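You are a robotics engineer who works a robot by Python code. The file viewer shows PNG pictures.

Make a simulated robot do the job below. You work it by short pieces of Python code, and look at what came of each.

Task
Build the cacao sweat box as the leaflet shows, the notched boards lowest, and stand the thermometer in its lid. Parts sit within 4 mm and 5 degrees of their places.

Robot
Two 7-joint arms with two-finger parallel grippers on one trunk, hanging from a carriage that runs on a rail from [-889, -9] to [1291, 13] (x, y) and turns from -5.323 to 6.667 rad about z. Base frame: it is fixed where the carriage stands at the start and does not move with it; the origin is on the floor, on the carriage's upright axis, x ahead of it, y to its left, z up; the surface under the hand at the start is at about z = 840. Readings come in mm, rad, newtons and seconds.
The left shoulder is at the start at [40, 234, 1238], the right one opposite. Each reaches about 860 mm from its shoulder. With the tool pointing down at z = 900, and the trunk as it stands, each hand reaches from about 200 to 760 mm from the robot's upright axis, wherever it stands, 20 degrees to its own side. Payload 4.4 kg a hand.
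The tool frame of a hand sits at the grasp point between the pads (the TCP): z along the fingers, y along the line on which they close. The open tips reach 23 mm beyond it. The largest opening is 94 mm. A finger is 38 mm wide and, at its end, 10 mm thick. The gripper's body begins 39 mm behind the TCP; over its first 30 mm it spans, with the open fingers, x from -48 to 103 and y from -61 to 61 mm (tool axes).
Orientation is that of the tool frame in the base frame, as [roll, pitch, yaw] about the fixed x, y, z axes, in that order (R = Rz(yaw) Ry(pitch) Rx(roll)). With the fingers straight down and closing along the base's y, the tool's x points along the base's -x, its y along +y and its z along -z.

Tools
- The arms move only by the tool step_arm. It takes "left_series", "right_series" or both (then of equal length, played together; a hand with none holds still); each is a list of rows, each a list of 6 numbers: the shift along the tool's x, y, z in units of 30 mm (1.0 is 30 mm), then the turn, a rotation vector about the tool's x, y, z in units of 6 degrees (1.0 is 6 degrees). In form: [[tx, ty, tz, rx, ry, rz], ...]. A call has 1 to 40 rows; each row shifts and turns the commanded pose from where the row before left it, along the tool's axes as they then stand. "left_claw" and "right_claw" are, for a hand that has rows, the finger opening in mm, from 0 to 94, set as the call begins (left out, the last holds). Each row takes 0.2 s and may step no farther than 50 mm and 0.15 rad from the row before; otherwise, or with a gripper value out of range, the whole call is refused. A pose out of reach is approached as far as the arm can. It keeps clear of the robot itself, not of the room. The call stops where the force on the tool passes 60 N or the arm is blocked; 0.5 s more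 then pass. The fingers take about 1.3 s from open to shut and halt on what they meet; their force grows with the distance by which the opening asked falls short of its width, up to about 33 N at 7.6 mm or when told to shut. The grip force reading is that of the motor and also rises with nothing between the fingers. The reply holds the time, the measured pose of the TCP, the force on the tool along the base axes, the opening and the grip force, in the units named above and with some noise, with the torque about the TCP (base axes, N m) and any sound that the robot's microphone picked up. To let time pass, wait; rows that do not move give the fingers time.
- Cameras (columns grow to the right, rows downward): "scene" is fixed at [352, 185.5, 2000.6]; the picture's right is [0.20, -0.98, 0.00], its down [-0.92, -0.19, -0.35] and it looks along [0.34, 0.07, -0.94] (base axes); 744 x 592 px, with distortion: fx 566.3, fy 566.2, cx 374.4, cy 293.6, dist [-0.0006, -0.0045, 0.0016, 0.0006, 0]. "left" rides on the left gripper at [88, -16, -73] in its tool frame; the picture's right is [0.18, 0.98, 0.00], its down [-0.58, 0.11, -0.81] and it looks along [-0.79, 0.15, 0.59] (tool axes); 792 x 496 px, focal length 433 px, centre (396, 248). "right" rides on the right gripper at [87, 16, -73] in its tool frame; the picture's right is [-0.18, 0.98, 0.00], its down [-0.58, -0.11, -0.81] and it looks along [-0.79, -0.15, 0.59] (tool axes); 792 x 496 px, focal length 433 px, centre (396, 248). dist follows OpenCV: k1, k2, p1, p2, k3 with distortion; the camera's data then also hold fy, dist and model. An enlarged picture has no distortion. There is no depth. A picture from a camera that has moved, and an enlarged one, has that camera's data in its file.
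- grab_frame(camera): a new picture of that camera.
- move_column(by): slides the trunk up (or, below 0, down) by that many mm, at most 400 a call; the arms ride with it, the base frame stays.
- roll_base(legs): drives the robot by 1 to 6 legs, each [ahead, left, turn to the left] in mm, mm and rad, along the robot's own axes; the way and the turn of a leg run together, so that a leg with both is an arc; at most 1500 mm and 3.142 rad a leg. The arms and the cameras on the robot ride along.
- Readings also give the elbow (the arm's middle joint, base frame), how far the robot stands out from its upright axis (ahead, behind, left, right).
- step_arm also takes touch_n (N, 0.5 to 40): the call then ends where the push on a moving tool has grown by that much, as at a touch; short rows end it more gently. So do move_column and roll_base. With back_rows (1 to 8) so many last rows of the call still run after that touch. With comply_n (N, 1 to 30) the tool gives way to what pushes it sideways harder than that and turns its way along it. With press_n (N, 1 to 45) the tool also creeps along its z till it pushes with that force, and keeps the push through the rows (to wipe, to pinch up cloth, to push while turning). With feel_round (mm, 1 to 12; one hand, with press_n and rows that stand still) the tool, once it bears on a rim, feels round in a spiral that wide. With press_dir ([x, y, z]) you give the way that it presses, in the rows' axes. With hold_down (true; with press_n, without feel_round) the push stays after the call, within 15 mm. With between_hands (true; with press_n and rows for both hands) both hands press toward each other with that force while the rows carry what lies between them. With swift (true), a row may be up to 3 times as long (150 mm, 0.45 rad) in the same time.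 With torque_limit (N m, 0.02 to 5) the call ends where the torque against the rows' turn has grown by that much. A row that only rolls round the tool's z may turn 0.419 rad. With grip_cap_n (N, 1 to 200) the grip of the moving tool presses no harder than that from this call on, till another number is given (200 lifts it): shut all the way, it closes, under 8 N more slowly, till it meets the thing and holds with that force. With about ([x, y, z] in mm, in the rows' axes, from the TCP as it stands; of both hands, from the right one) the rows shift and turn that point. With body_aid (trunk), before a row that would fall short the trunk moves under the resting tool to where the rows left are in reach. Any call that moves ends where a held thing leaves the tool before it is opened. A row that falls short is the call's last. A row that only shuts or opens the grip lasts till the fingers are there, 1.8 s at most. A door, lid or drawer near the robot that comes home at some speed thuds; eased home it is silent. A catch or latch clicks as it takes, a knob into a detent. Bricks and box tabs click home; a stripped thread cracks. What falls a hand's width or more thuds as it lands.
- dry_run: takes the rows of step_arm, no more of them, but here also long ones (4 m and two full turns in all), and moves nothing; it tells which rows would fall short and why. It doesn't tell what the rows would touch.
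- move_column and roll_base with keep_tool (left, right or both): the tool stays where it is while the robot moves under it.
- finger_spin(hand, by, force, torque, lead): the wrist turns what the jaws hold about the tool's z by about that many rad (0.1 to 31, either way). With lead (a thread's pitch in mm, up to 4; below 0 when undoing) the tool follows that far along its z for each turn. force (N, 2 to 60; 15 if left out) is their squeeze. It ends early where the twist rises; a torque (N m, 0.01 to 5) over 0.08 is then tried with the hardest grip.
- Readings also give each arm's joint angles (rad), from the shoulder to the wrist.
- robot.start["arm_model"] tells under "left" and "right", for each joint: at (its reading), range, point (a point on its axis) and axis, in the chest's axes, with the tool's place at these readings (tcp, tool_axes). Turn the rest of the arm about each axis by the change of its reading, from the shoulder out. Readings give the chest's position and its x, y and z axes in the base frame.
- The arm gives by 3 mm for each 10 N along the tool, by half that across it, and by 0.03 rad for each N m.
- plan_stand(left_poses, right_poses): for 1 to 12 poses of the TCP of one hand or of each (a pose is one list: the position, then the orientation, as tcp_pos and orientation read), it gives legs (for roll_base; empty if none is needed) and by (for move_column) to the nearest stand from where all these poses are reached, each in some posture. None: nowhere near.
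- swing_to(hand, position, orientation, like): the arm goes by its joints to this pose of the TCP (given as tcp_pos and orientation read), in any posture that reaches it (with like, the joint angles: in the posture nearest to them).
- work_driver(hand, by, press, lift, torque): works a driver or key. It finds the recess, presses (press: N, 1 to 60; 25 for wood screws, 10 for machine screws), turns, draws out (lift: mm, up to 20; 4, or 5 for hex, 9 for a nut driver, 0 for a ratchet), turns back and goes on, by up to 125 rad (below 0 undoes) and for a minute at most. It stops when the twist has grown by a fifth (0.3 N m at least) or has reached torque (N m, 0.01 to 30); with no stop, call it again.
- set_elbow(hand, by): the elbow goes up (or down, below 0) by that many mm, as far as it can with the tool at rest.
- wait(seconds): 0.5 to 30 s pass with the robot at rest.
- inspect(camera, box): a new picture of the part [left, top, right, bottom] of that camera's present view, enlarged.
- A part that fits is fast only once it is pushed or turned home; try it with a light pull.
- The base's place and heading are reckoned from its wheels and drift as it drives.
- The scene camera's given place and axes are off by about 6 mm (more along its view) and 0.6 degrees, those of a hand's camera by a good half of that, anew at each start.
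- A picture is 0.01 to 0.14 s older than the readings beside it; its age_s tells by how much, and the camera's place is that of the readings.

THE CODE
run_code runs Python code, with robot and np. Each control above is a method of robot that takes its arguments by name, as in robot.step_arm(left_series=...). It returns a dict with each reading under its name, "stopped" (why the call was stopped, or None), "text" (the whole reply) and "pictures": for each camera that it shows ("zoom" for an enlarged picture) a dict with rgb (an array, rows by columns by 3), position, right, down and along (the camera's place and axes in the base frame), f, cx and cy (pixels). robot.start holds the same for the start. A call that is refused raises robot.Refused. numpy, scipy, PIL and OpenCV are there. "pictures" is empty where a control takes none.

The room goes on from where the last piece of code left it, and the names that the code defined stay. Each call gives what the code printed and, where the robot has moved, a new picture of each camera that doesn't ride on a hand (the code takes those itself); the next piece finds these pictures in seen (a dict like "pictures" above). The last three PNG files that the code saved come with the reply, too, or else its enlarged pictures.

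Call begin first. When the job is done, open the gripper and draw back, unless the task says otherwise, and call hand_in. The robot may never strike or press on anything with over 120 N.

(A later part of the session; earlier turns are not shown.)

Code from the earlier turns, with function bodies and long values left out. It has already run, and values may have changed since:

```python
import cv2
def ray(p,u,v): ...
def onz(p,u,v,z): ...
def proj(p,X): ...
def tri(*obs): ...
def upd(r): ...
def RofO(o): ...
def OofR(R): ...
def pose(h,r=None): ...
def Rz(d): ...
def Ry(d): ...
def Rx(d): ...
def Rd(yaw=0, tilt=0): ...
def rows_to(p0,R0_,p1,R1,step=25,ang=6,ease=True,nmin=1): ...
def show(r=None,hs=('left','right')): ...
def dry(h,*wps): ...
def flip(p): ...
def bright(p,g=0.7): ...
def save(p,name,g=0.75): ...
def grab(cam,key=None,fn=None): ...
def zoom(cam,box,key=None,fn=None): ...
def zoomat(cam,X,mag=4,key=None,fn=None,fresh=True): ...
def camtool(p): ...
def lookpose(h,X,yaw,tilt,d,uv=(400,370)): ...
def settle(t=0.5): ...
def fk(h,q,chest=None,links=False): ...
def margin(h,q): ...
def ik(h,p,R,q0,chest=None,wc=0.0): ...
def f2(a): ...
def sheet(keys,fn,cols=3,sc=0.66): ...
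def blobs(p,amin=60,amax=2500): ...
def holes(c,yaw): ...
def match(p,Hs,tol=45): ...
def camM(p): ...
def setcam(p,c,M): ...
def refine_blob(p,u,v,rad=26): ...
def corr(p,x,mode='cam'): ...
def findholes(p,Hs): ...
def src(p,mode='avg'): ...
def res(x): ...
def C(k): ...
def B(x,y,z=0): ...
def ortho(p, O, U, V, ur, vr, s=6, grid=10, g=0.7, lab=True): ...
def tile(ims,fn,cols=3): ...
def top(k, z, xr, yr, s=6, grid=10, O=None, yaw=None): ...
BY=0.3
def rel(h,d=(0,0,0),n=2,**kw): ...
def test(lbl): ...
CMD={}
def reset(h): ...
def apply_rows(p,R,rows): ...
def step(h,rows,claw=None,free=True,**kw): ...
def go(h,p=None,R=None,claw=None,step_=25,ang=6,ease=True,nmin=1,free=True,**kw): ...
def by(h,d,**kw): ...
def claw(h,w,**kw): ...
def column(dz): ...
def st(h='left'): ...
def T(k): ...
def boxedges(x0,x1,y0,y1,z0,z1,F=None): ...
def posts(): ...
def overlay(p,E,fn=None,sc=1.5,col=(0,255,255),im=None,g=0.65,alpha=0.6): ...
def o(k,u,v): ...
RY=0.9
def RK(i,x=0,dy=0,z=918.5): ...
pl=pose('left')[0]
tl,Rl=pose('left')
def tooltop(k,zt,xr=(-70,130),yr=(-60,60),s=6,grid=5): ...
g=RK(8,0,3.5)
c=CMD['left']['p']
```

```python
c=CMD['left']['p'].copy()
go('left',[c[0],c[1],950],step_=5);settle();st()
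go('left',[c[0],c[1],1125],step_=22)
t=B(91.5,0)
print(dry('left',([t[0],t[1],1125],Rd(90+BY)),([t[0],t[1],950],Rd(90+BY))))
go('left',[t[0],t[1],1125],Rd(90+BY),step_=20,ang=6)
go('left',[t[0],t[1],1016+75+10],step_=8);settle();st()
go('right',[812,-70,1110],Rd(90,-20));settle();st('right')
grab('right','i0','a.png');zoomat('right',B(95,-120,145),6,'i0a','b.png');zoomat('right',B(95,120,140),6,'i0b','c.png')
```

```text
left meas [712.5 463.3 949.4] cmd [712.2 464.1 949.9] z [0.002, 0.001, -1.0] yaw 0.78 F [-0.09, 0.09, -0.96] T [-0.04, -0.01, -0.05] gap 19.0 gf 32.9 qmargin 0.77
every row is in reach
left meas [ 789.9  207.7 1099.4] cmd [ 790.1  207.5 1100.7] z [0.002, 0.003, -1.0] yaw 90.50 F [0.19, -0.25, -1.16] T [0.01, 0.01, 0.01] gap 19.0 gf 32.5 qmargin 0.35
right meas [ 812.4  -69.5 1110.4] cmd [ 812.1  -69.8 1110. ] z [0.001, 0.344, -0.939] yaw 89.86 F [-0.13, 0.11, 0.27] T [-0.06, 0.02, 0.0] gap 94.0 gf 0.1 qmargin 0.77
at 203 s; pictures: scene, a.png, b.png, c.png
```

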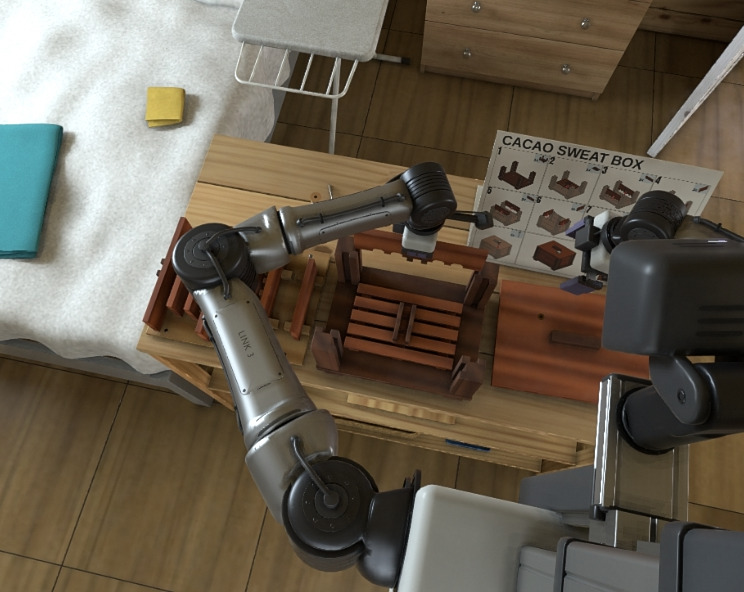

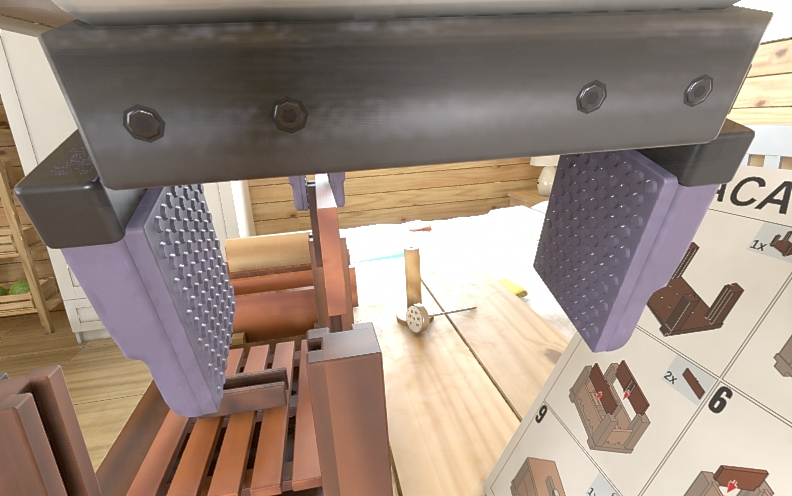

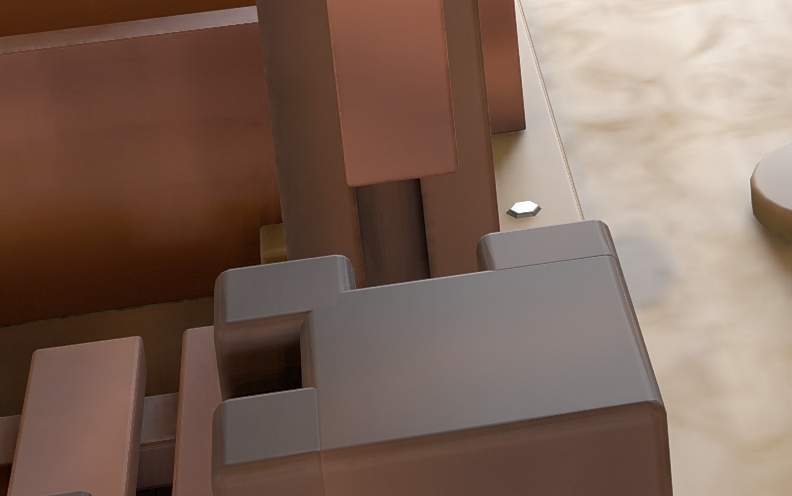

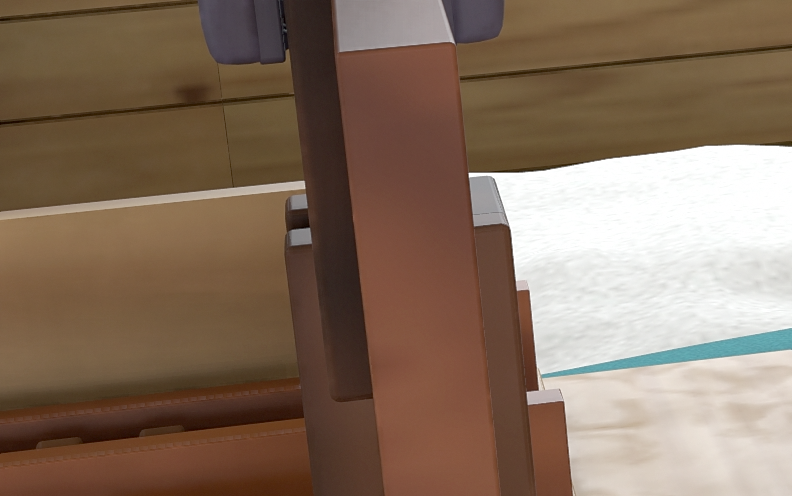

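```python
def vert(k,O,ang,ur,zr,s=10,grid=5):
    # vertical plane through O, seen looking along heading ang; right = heading-90
    U=Rz(ang-90)[:,0];return ortho(C(k),[O[0],O[1],0],U,[0,0,1],ur,zr,s,grid)
tile([vert('i0a',B(95,-120.5),90+BY,(-25,25),(1005,1045),14,2)],'a.png',1)
a=zoomat('scene',B(95,-120,145)+[5,-13,0],6);b=zoomat('scene',B(95,120,145)+[5,-13,0],6)
tile([bright(b,0.6),bright(a,0.6)],'b.png',2)
```

```text
at 203 s; pictures: a.png, b.png
```

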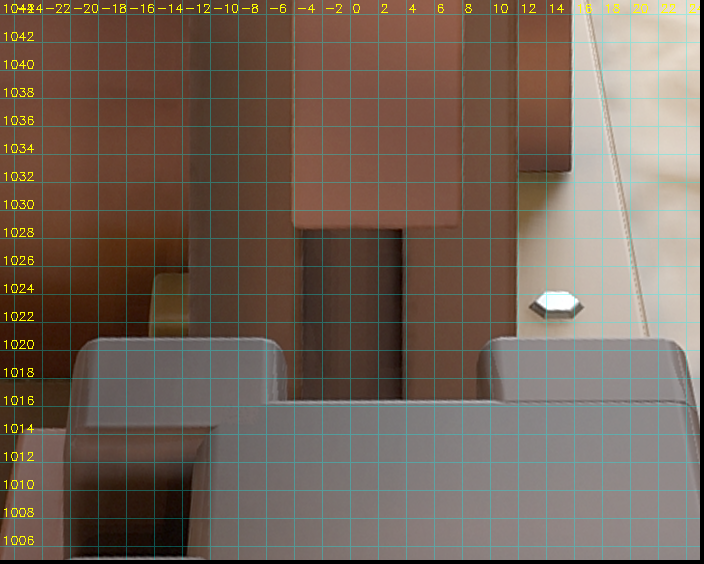

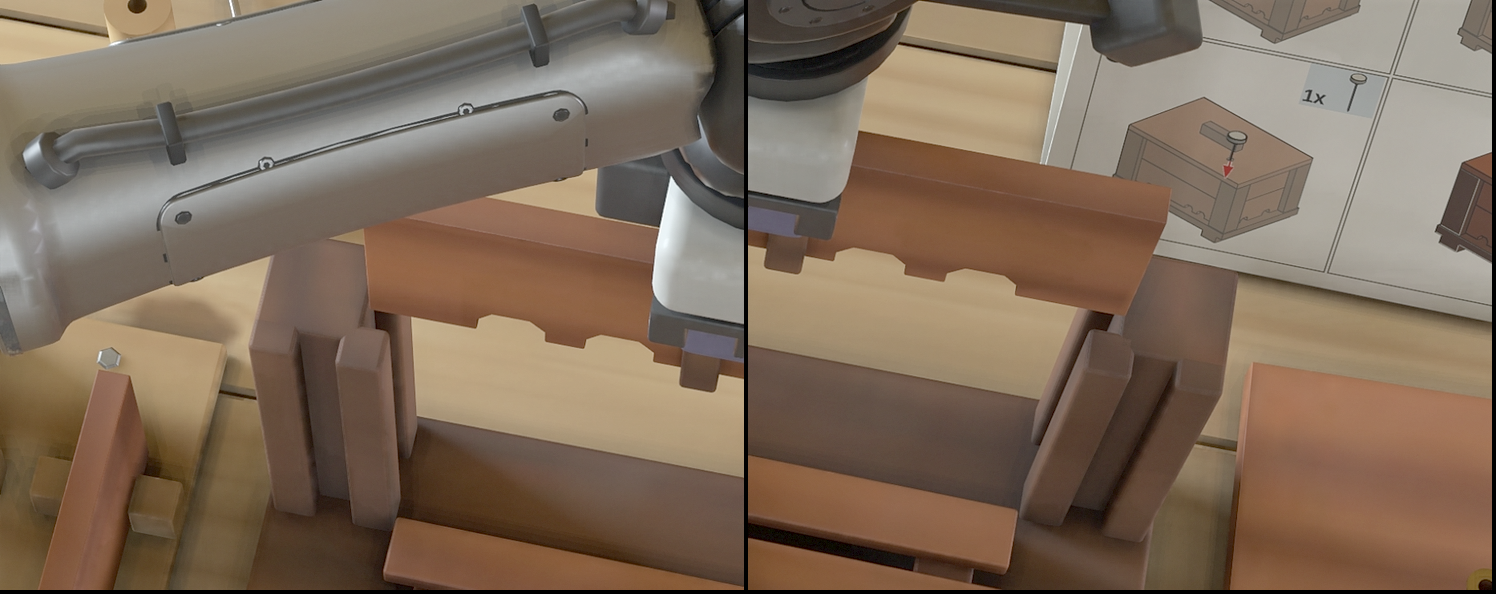

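```python
by('left',[0.3,0,0])
c=CMD['left']['p'].copy()
r=go('left',[c[0],c[1],1078],step_=1.5,ease=False,touch_n=4);settle();st()
zoomat('right',B(95,-120,145),6,'i1a','a.png')
```

```text
STOP: stopped in row 14 (left hand): the force on the tool changed by as much as was asked; the commanded pose now lies on the row's line, as far along as the tool got
left meas [ 789.9  207.6 1085.4] cmd [ 789.9  207.7 1085.3] z [-0.002, -0.003, -1.0] yaw 90.39 F [-0.32, 0.72, -0.21] T [-0.17, -0.01, 0.06] gap 19.0 gf 33.3 qmargin 0.36
at 207 s; pictures: scene, a.png
```

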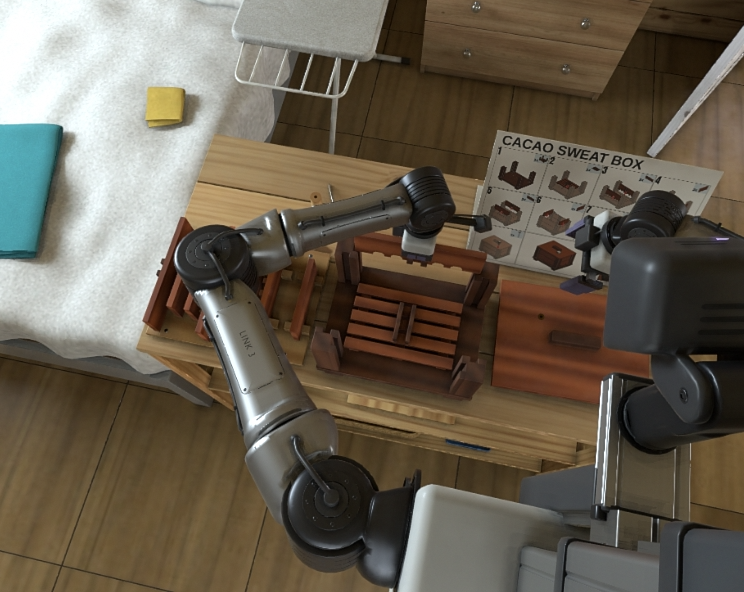

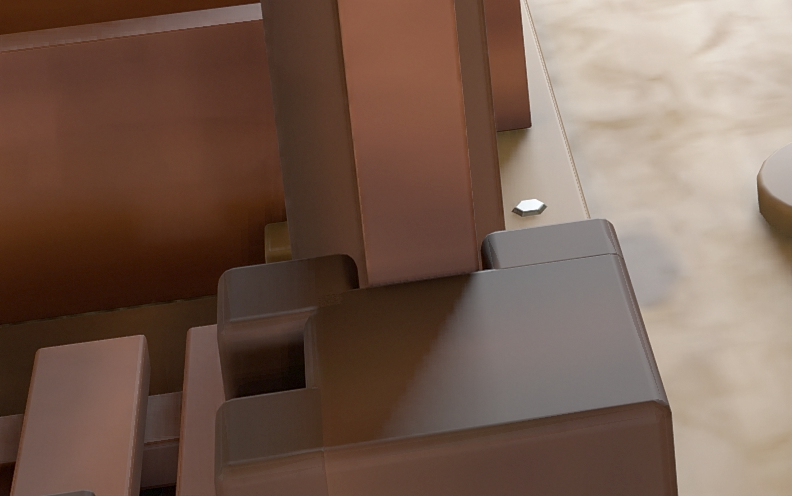

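```python
a=zoomat('scene',B(95,-120,145)+[5,-13,0],6);b=zoomat('scene',B(95,120,145)+[5,-13,0],6)
def crop(p,c,w=200,h=160,sc=3.5,g=0.6):
    im=bright(p,g);x,y=int(c[0]),int(c[1]);return cv2.resize(im[max(0,y-h//2):y+h//2,max(0,x-w//2):x+w//2],None,fx=sc,fy=sc,interpolation=cv2.INTER_CUBIC)
tile([crop(b,(372,320)),crop(a,(372,320))],'b.png',2)
```

```text
at 207 s; pictures: b.png
```

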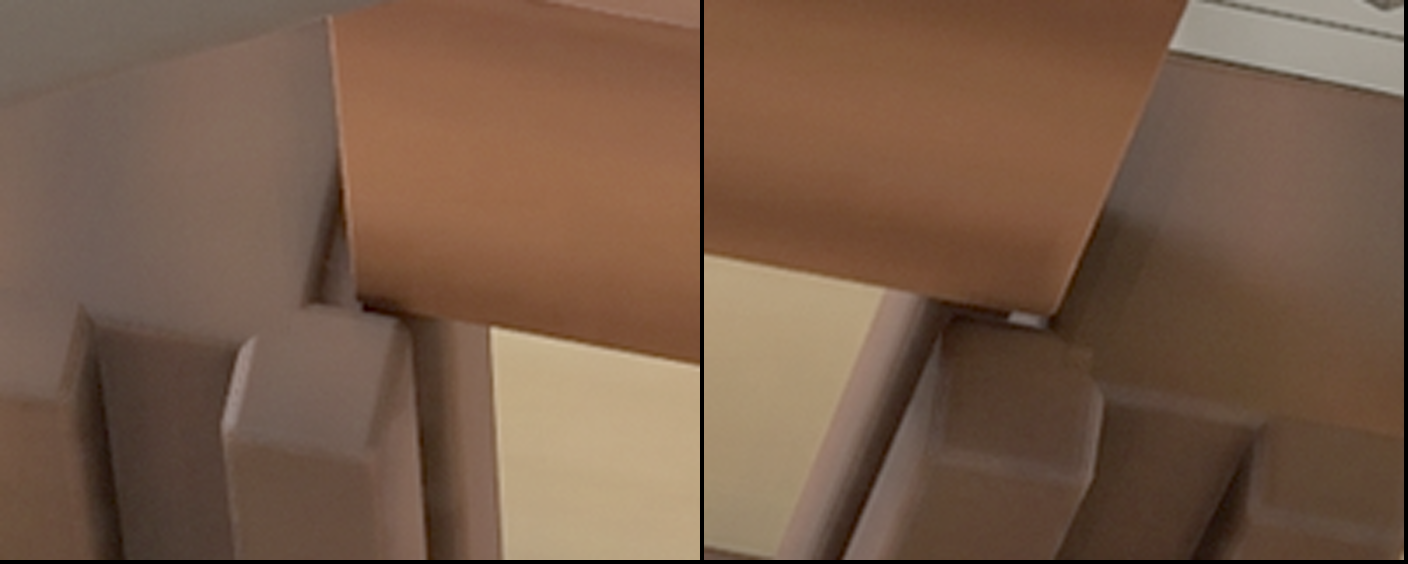

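```python
grab('left','b8c')
tile([tooltop(k,4.5,(-50,50),(-30,30),8) for k in('b8b','b8c')],'a.png',2)
by('left',[0,0,3]);by('left',[0,2.3,0]);settle();st()
c=CMD['left']['p'].copy()
r=go('left',[c[0],c[1],1074],step_=1.5,ease=False,touch_n=4);settle();st()
a=zoomat('scene',B(95,-120,145)+[5,-13,0],6);b=zoomat('scene',B(95,120,145)+[5,-13,0],6)
tile([crop(b,(372,320)),crop(a,(372,320))],'b.png',2)
```

```text
left meas [ 790.6  209.5 1089.7] cmd [ 790.1  209.8 1089. ] z [-0.004, 0.003, -1.0] yaw 90.45 F [-0.15, 0.04, -1.39] T [0.0, 0.03, 0.02] gap 19.0 gf 32.6 qmargin 0.36
left meas [ 790.4  209.8 1074.8] cmd [ 790.2  209.8 1074.2] z [-0.002, 0.003, -1.0] yaw 90.50 F [0.39, -0.22, -1.13] T [-0.02, -0.01, 0.02] gap 19.0 gf 32.9 qmargin 0.36
at 212 s; pictures: scene, a.png, b.png
```

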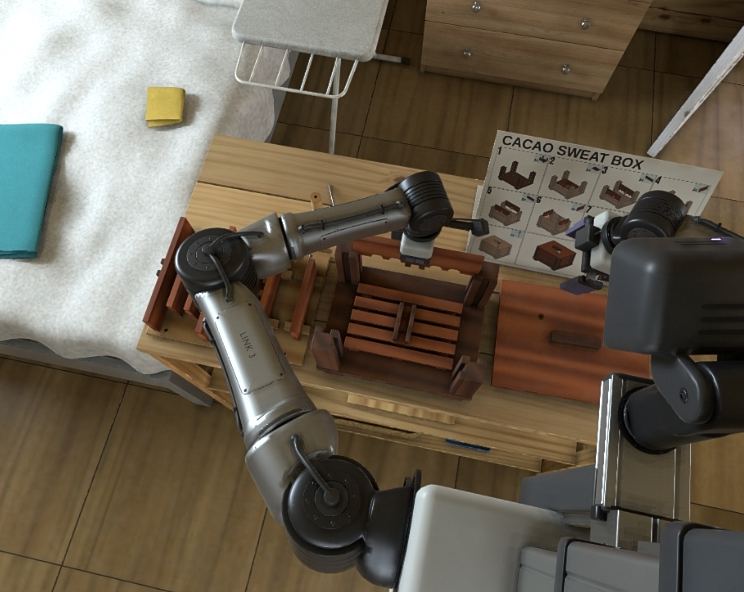

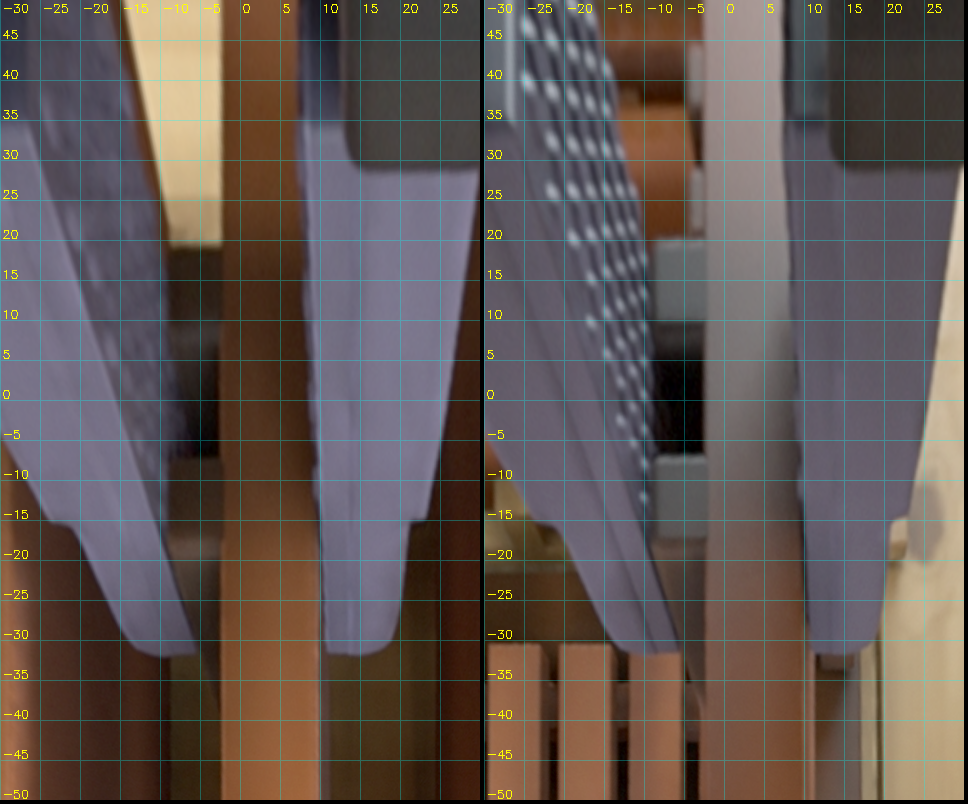

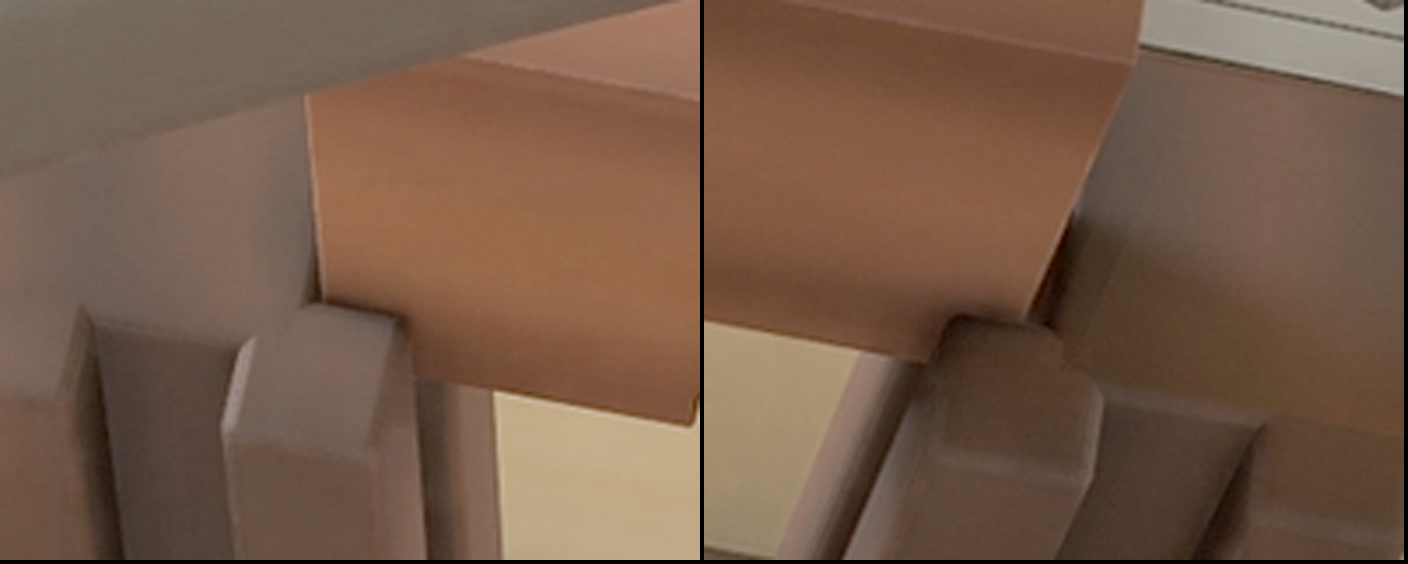

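```python
by('left',[0,-0.5,0])
c=CMD['left']['p'].copy()
for z in (1030,990,958):
    r=go('left',[c[0],c[1],z],step_=5,ease=False,touch_n=5);settle();st()
    if r['stopped']:break
else:
    r=go('left',[c[0],c[1],940],step_=1.5,ease=False,touch_n=5);settle();st()
grab('right','i2','a.png')
zoomat('scene',B(95,0,60)+[5,-13,0],3.5,None,'b.png')
```

```text
left meas [ 790.8  209.  1028.9] cmd [ 790.4  209.2 1029.8] z [-0.004, 0.003, -1.0] yaw 90.45 F [-0.29, 0.55, -1.17] T [-0.01, 0.01, 0.03] gap 19.0 gf 32.8 qmargin 0.38
left meas [790.1 207.7 988.8] cmd [790.3 208.9 989.8] z [-0.004, 0.003, -1.0] yaw 90.45 F [-0.16, -0.29, -1.24] T [0.02, 0.03, 0.01] gap 19.0 gf 33.5 qmargin 0.39
left meas [790.7 209.1 957. ] cmd [790.3 209.1 957.9] z [-0.004, 0.004, -1.0] yaw 90.45 F [-0.35, 0.35, -1.25] T [-0.01, 0.01, -0.01] gap 19.0 gf 32.6 qmargin 0.41
STOP: stopped in row 10 (left hand): the force on the tool changed by as much as was asked; the commanded pose now lies on the row's line, as far along as the tool got
left meas [790.9 208.  948.4] cmd [791.1 209.6 949.2] z [-0.002, 0.004, -1.0] yaw 90.45 F [-0.04, 0.06, 0.25] T [0.05, -0.06, -0.03] gap 19.0 gf 32.8 qmargin 0.42
at 223 s; pictures: scene, a.png, b.png
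```

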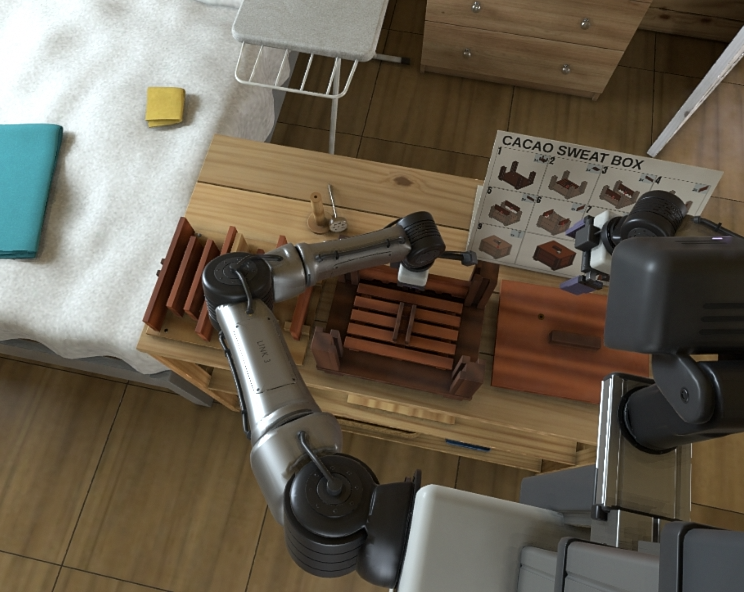

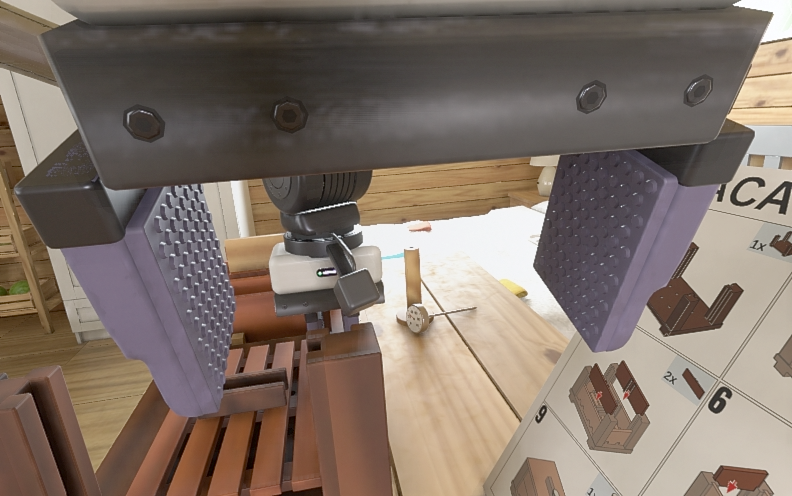

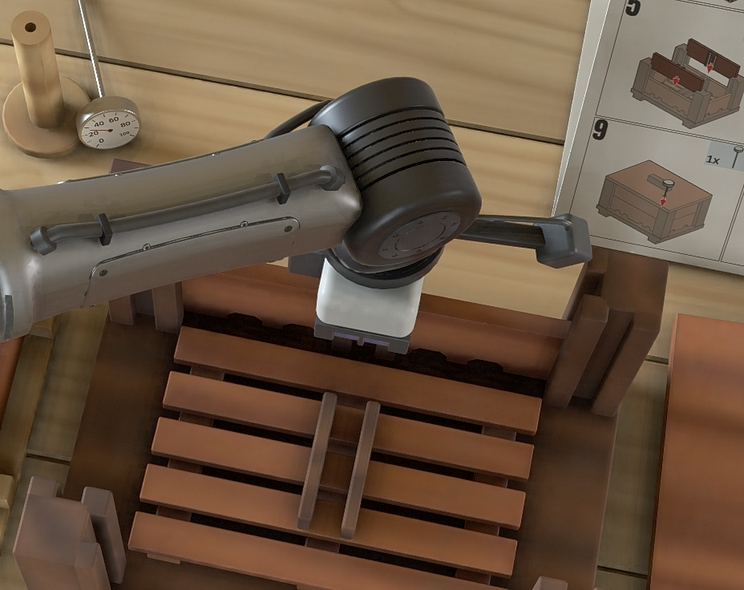

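```python
claw('left',29);st()
c=CMD['left']['p'].copy()
go('left',[c[0],c[1],975],step_=6);go('left',[c[0],c[1],1100])
g=RK(4,0,3.5)
go('left',[g[0],g[1],1100],Rd(RY),claw=27,ang=8)
go('left',[g[0],g[1],960],Rd(RY));settle();st();print(g)
grab('left','b4a','a.png');zoom('left',[264,300,560,486],'b4az')
tile([tooltop('b4az',pose('left')[0][2]-918.5,(-50,50),(-50,50),8)],'b.png',1)
```

```text
left meas [790.9 208.  948.4] cmd [791.1 209.6 949.2] z [-0.002, 0.004, -1.0] yaw 90.45 F [-0.04, -0.1, 0.01] T [-0.01, 0.0, 0.03] gap 28.8 gf 0.1 qmargin 0.42
left meas [711.3 612.5 957.6] cmd [709.9 613.2 959.6] z [0.002, 0.006, -1.0] yaw 0.89 F [-0.13, -0.08, 0.06] T [0.05, -0.03, -0.02] gap 27.2 gf 0.0 qmargin 0.94
[709.4 612.7 918.5]
at 236 s; pictures: scene, a.png, b.png
```

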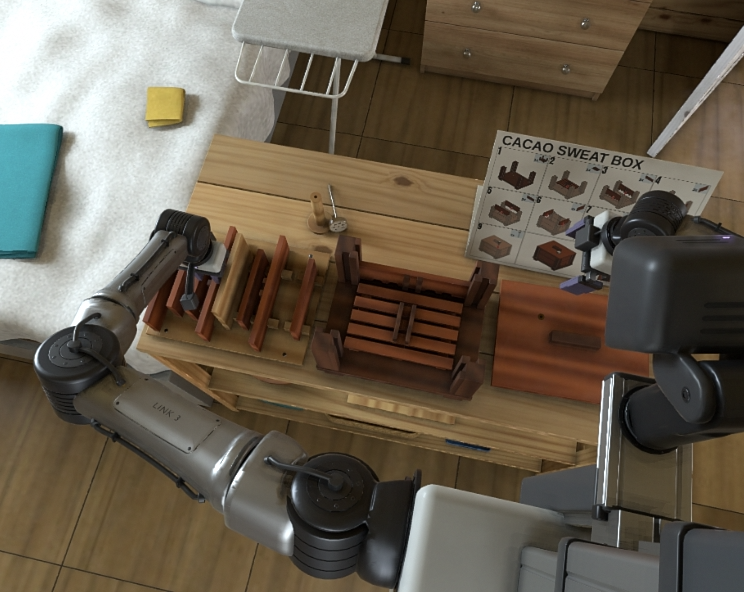

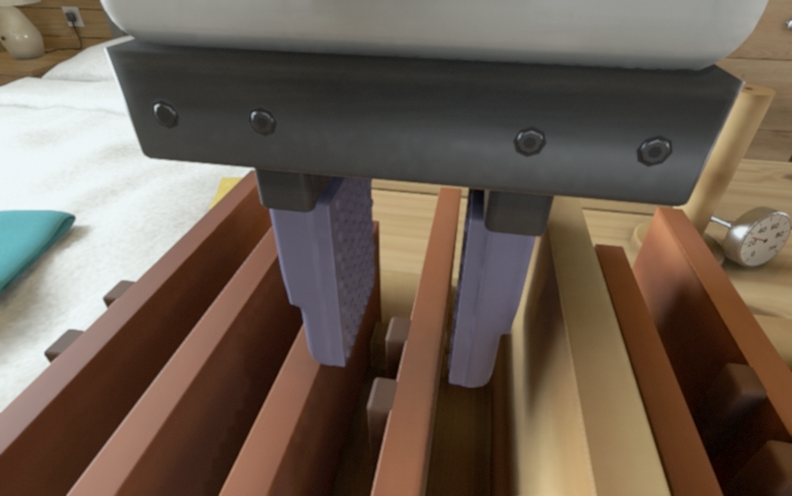

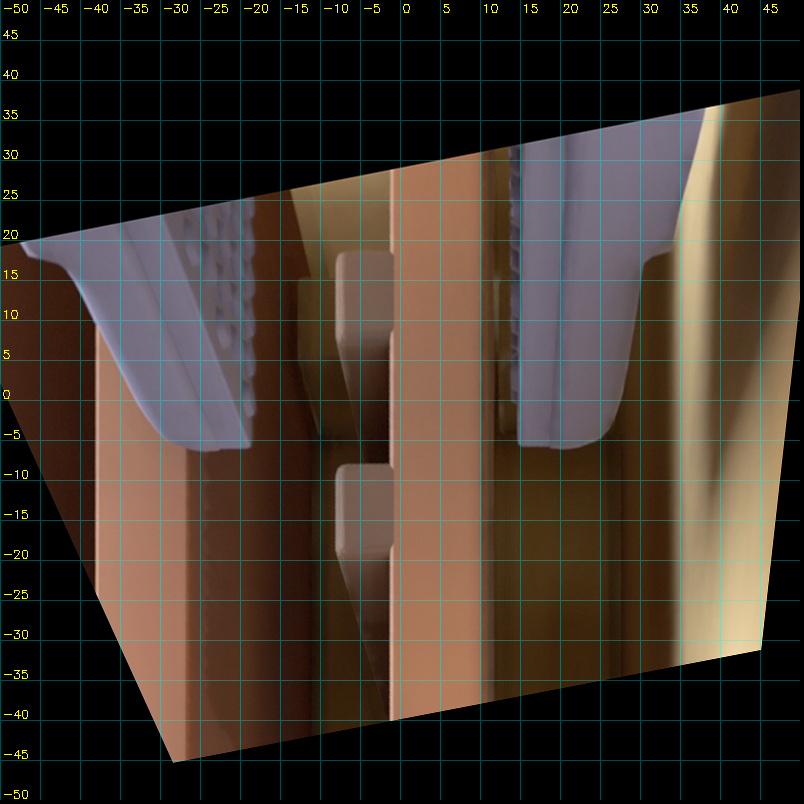

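```python
by('left',[-0.7,-1.0,0],R=Rd(RY))
c=CMD['left']['p'].copy();r=go('left',[c[0],c[1],931],step_=3,ease=False,touch_n=3);settle();st()
if not r['stopped']:
    claw('left',0);settle(1);st()
    grab('left','b4b','a.png')
    c=CMD['left']['p'].copy()
    go('left',[c[0],c[1],960],step_=5);settle();st()
    grab('left','b4c')
    tile([tooltop(k,12.5,(-50,50),(-30,30),8) for k in('b4b','b4c')],'b.png',2)
```

```text
left meas [708.8 613.6 930.9] cmd [709.3 612.5 930.9] z [0.002, 0.006, -1.0] yaw 0.89 F [0.24, -0.35, -0.08] T [0.0, -0.01, 0.02] gap 27.2 gf 0.1 qmargin 0.99
left meas [709.5 612.  931.3] cmd [709.3 612.5 930.9] z [0.003, 0.006, -1.0] yaw 0.89 F [0.22, 0.13, 0.19] T [-0.03, 0.01, -0.03] gap 18.7 gf 32.7 qmargin 0.99
left meas [710.1 611.8 959. ] cmd [709.4 612.4 959.8] z [0.003, 0.006, -1.0] yaw 0.89 F [-0.1, -0.11, -1.34] T [0.0, 0.02, 0.0] gap 18.7 gf 33.2 qmargin 0.94
at 244 s; pictures: scene, a.png, b.png
```

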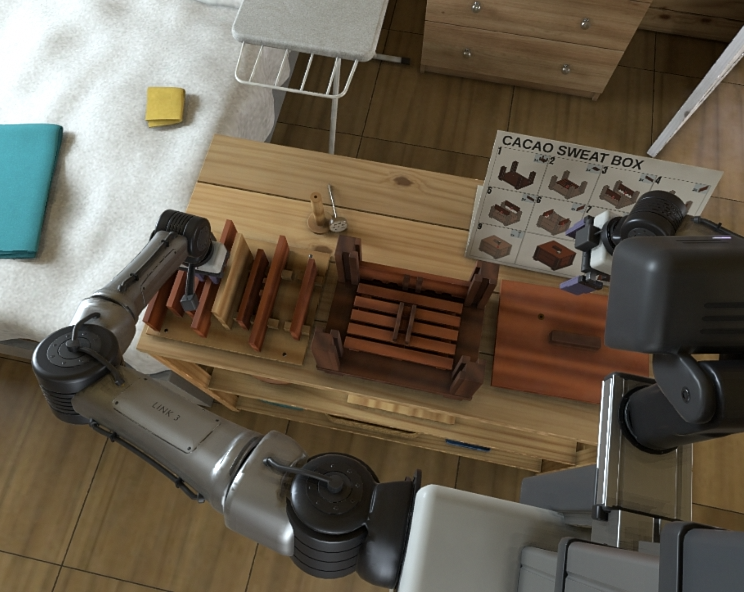

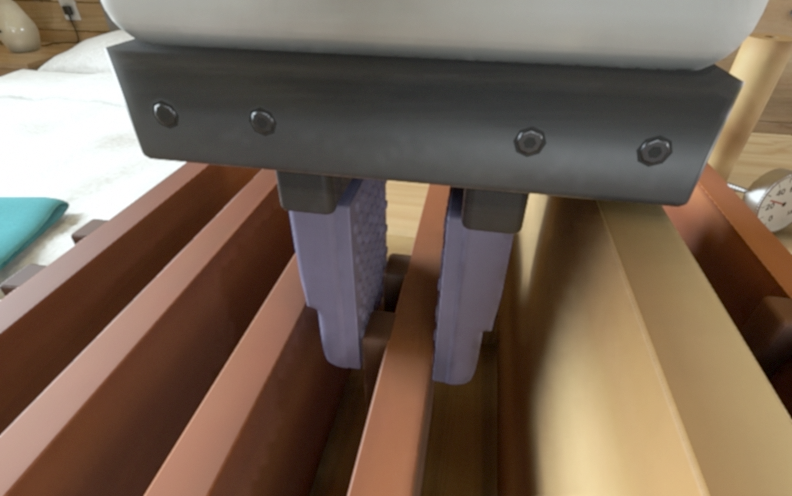

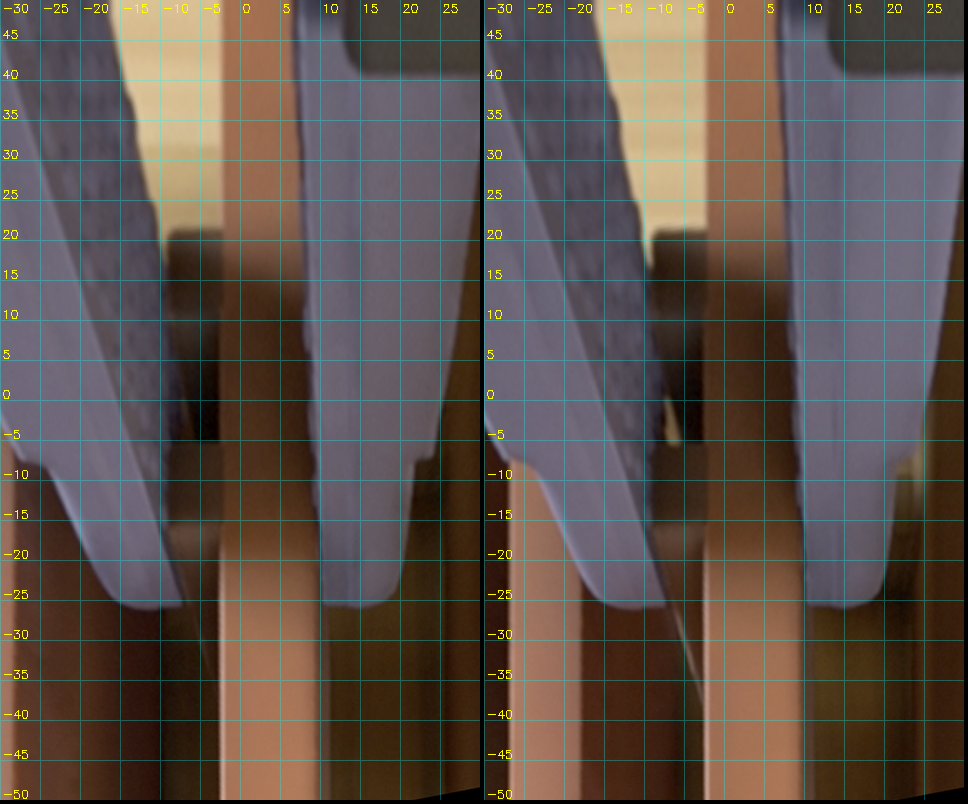

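```python
c=CMD['left']['p'].copy()
go('left',[c[0],c[1],1135],step_=22)
t=B(-91.5,0)
print(dry('left',([t[0],t[1],1135],Rd(-90+BY)),([t[0],t[1],950],Rd(-90+BY))))
print(dry('right',([622,-70,1110],Rd(90,-20))))
go('right',[622,-70,1110],Rd(90,-20))
go('left',[t[0],t[1],1135],Rd(-90+BY),step_=20,ang=6)
go('left',[t[0],t[1],1101],step_=8);settle();st();st('right')
grab('right','i0','a.png');zoomat('right',B(-95,-120,145),6,'i0a')
SOFF=np.array([5,-13,0])
def ends(X1,X2,fn,extra=[]):
    ims=[]
    for X in (X1,X2):
        z=zoomat('scene',X+SOFF,6);ims.append(crop(z,(372,305),200,170,2.8))
    tile(ims+extra,fn,3)
ends(B(-95,120,142),B(-95,-120,142),'b.png',[vert('i0a',B(-95,-120.5),90+BY,(-20,20),(1005,1040),13,2)])
```

```text
every row is in reach
every row is in reach
left meas [ 605.6  206.9 1100.5] cmd [ 606.8  206.6 1100.9] z [-0.001, -0.008, -1.0] yaw -89.64 F [-0.05, 0.04, -1.37] T [0.0, -0.06, 0.03] gap 18.7 gf 32.9 qmargin 0.02
right meas [ 622.8  -67.2 1110.5] cmd [ 622.2  -69.3 1110.2] z [0.001, 0.344, -0.939] yaw 89.86 F [0.0, 0.08, -0.11] T [0.0, 0.0, 0.01] gap 94.0 gf 0.0 qmargin 0.12
at 257 s; pictures: scene, a.png, b.png
```

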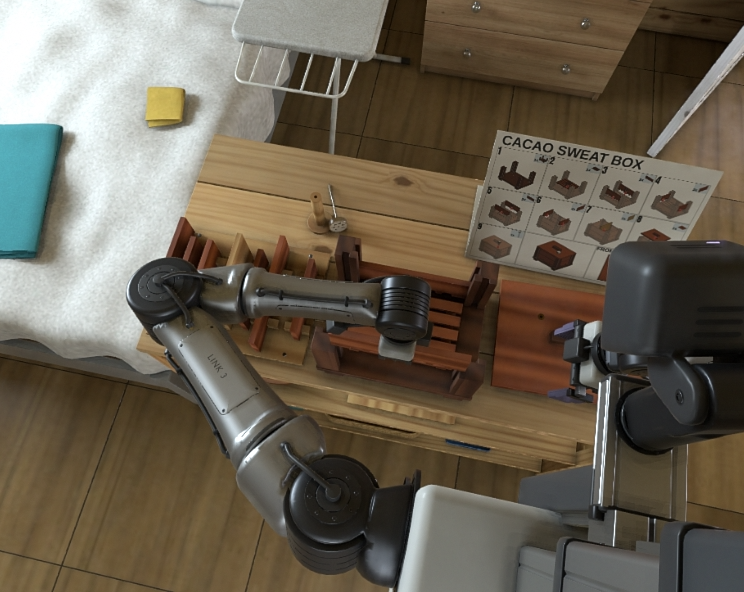

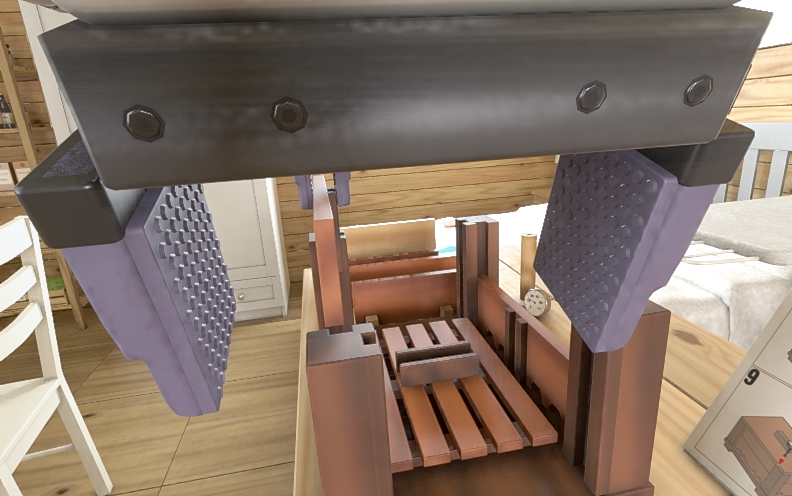

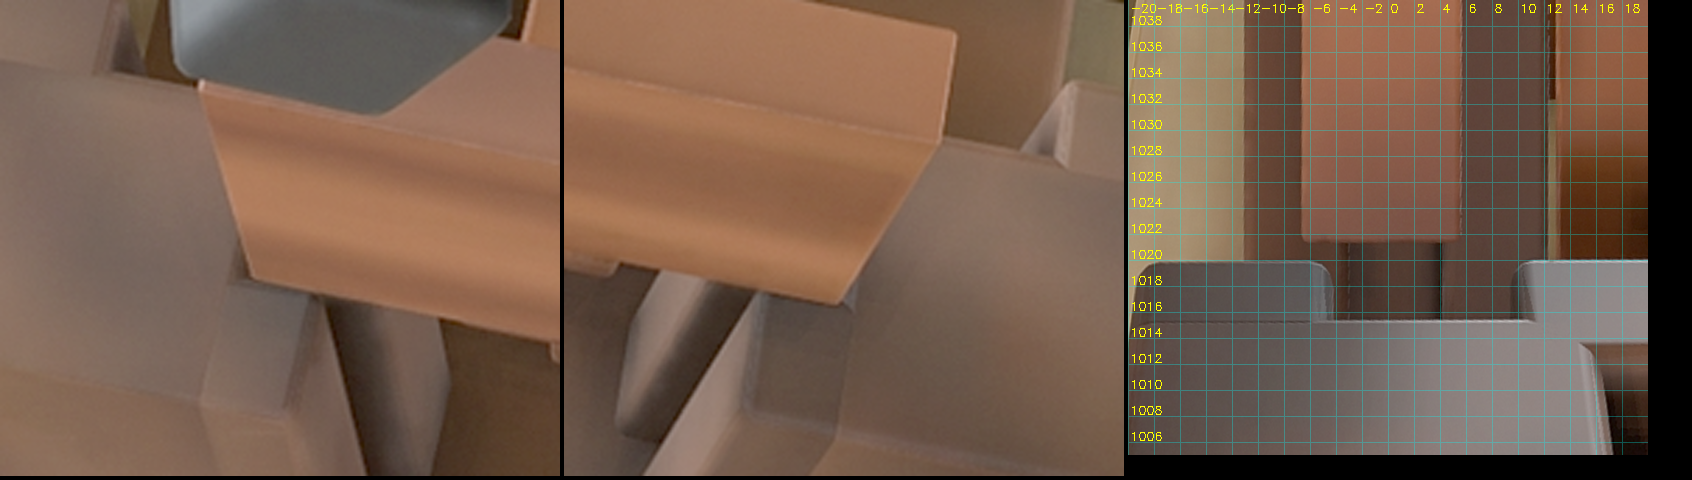

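```python
old=CMD['left']['p'].copy()
column(50)
go('left',old+[3.0,0,0],Rd(-90+BY),step_=10)
go('right',[590,-80,1110],Rd(90,-20));settle();st();st('right')
def look2(xb,fn,zl=(1005,1040),sc=True):
    grab('right','i0');zoomat('right',B(xb,-120,145),6,'i0a',fresh=False);zoomat('right',B(xb,120,145),6,'i0b',fresh=False)
    ims=[vert('i0b',B(xb,120.5),90+BY,(-22,22),zl,13,2),vert('i0a',B(xb,-120.5),90+BY,(-22,22),zl,13,2)]
    if sc:
        for X in (B(xb,120,142),B(xb,-120,142)):
            z=zoomat('scene',X+SOFF,6);ims.append(crop(z,(372,305),200,160,2.8))
    tile(ims,fn,2)
look2(-95,'a.png')
```

```text
left meas [ 608.8  206.4 1100.8] cmd [ 609.3  206.4 1100.7] z [-0.001, 0.001, -1.0] yaw -89.64 F [-0.01, -0.04, -1.47] T [0.02, -0.01, -0.02] gap 18.7 gf 33.0 qmargin 0.09
right meas [ 591.5  -80.2 1112.3] cmd [ 590.6  -80.1 1111.1] z [0.001, 0.344, -0.939] yaw 89.86 F [-0.06, 0.13, -0.19] T [0.01, 0.01, -0.02] gap 94.0 gf 0.0 qmargin 0.07
at 263 s; pictures: scene, a.png
```

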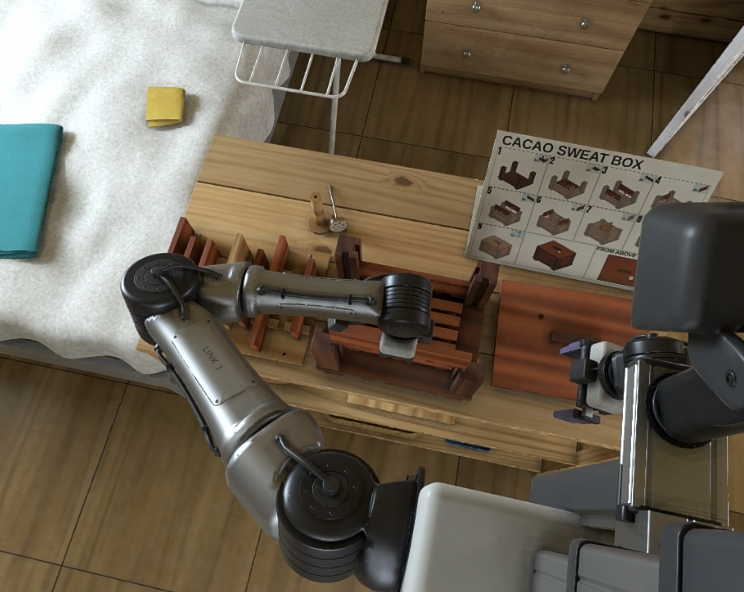

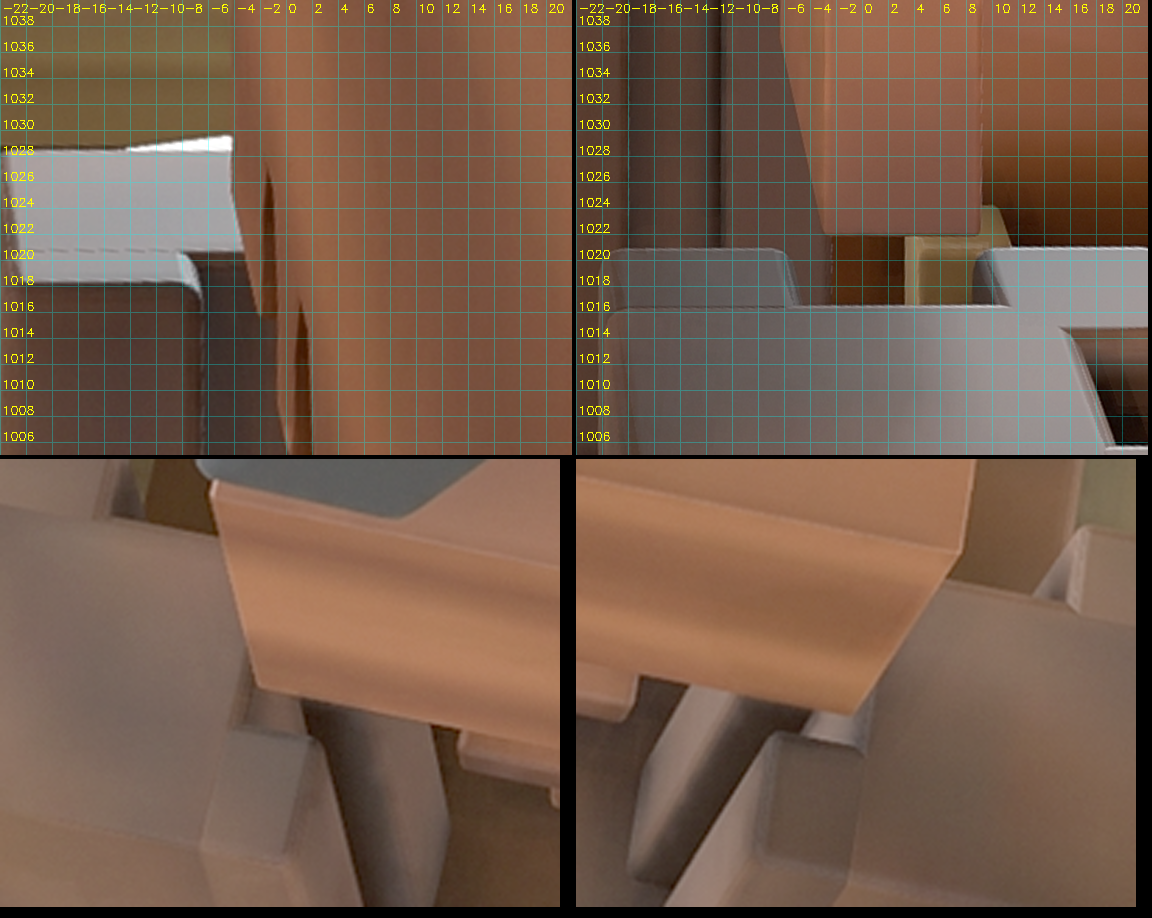

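```python
def slide(zs,zseat,tn=4):
    c=CMD['left']['p'].copy()
    for z in zs:
        r=go('left',[c[0],c[1],z],step_=5,ease=False,touch_n=tn);settle();st()
        if r['stopped']:return False
    r=go('left',[c[0],c[1],zseat-8],step_=1.5,ease=False,touch_n=tn+1);settle();st();print('expected seat',zseat)
    return True
by('left',[-1.2,0,0])
c=CMD['left']['p'].copy()
r=go('left',[c[0],c[1],1082],step_=1.5,ease=False,touch_n=3);settle();st()
look2(-95,'a.png')
```

```text
left meas [ 606.9  207.4 1083.2] cmd [ 607.8  206.3 1082.3] z [-0.003, 0.008, -1.0] yaw -89.47 F [-2.33, -0.11, -0.45] T [0.09, 0.15, 0.27] gap 18.7 gf 32.8 qmargin 0.11
at 267 s; pictures: scene, a.png
```

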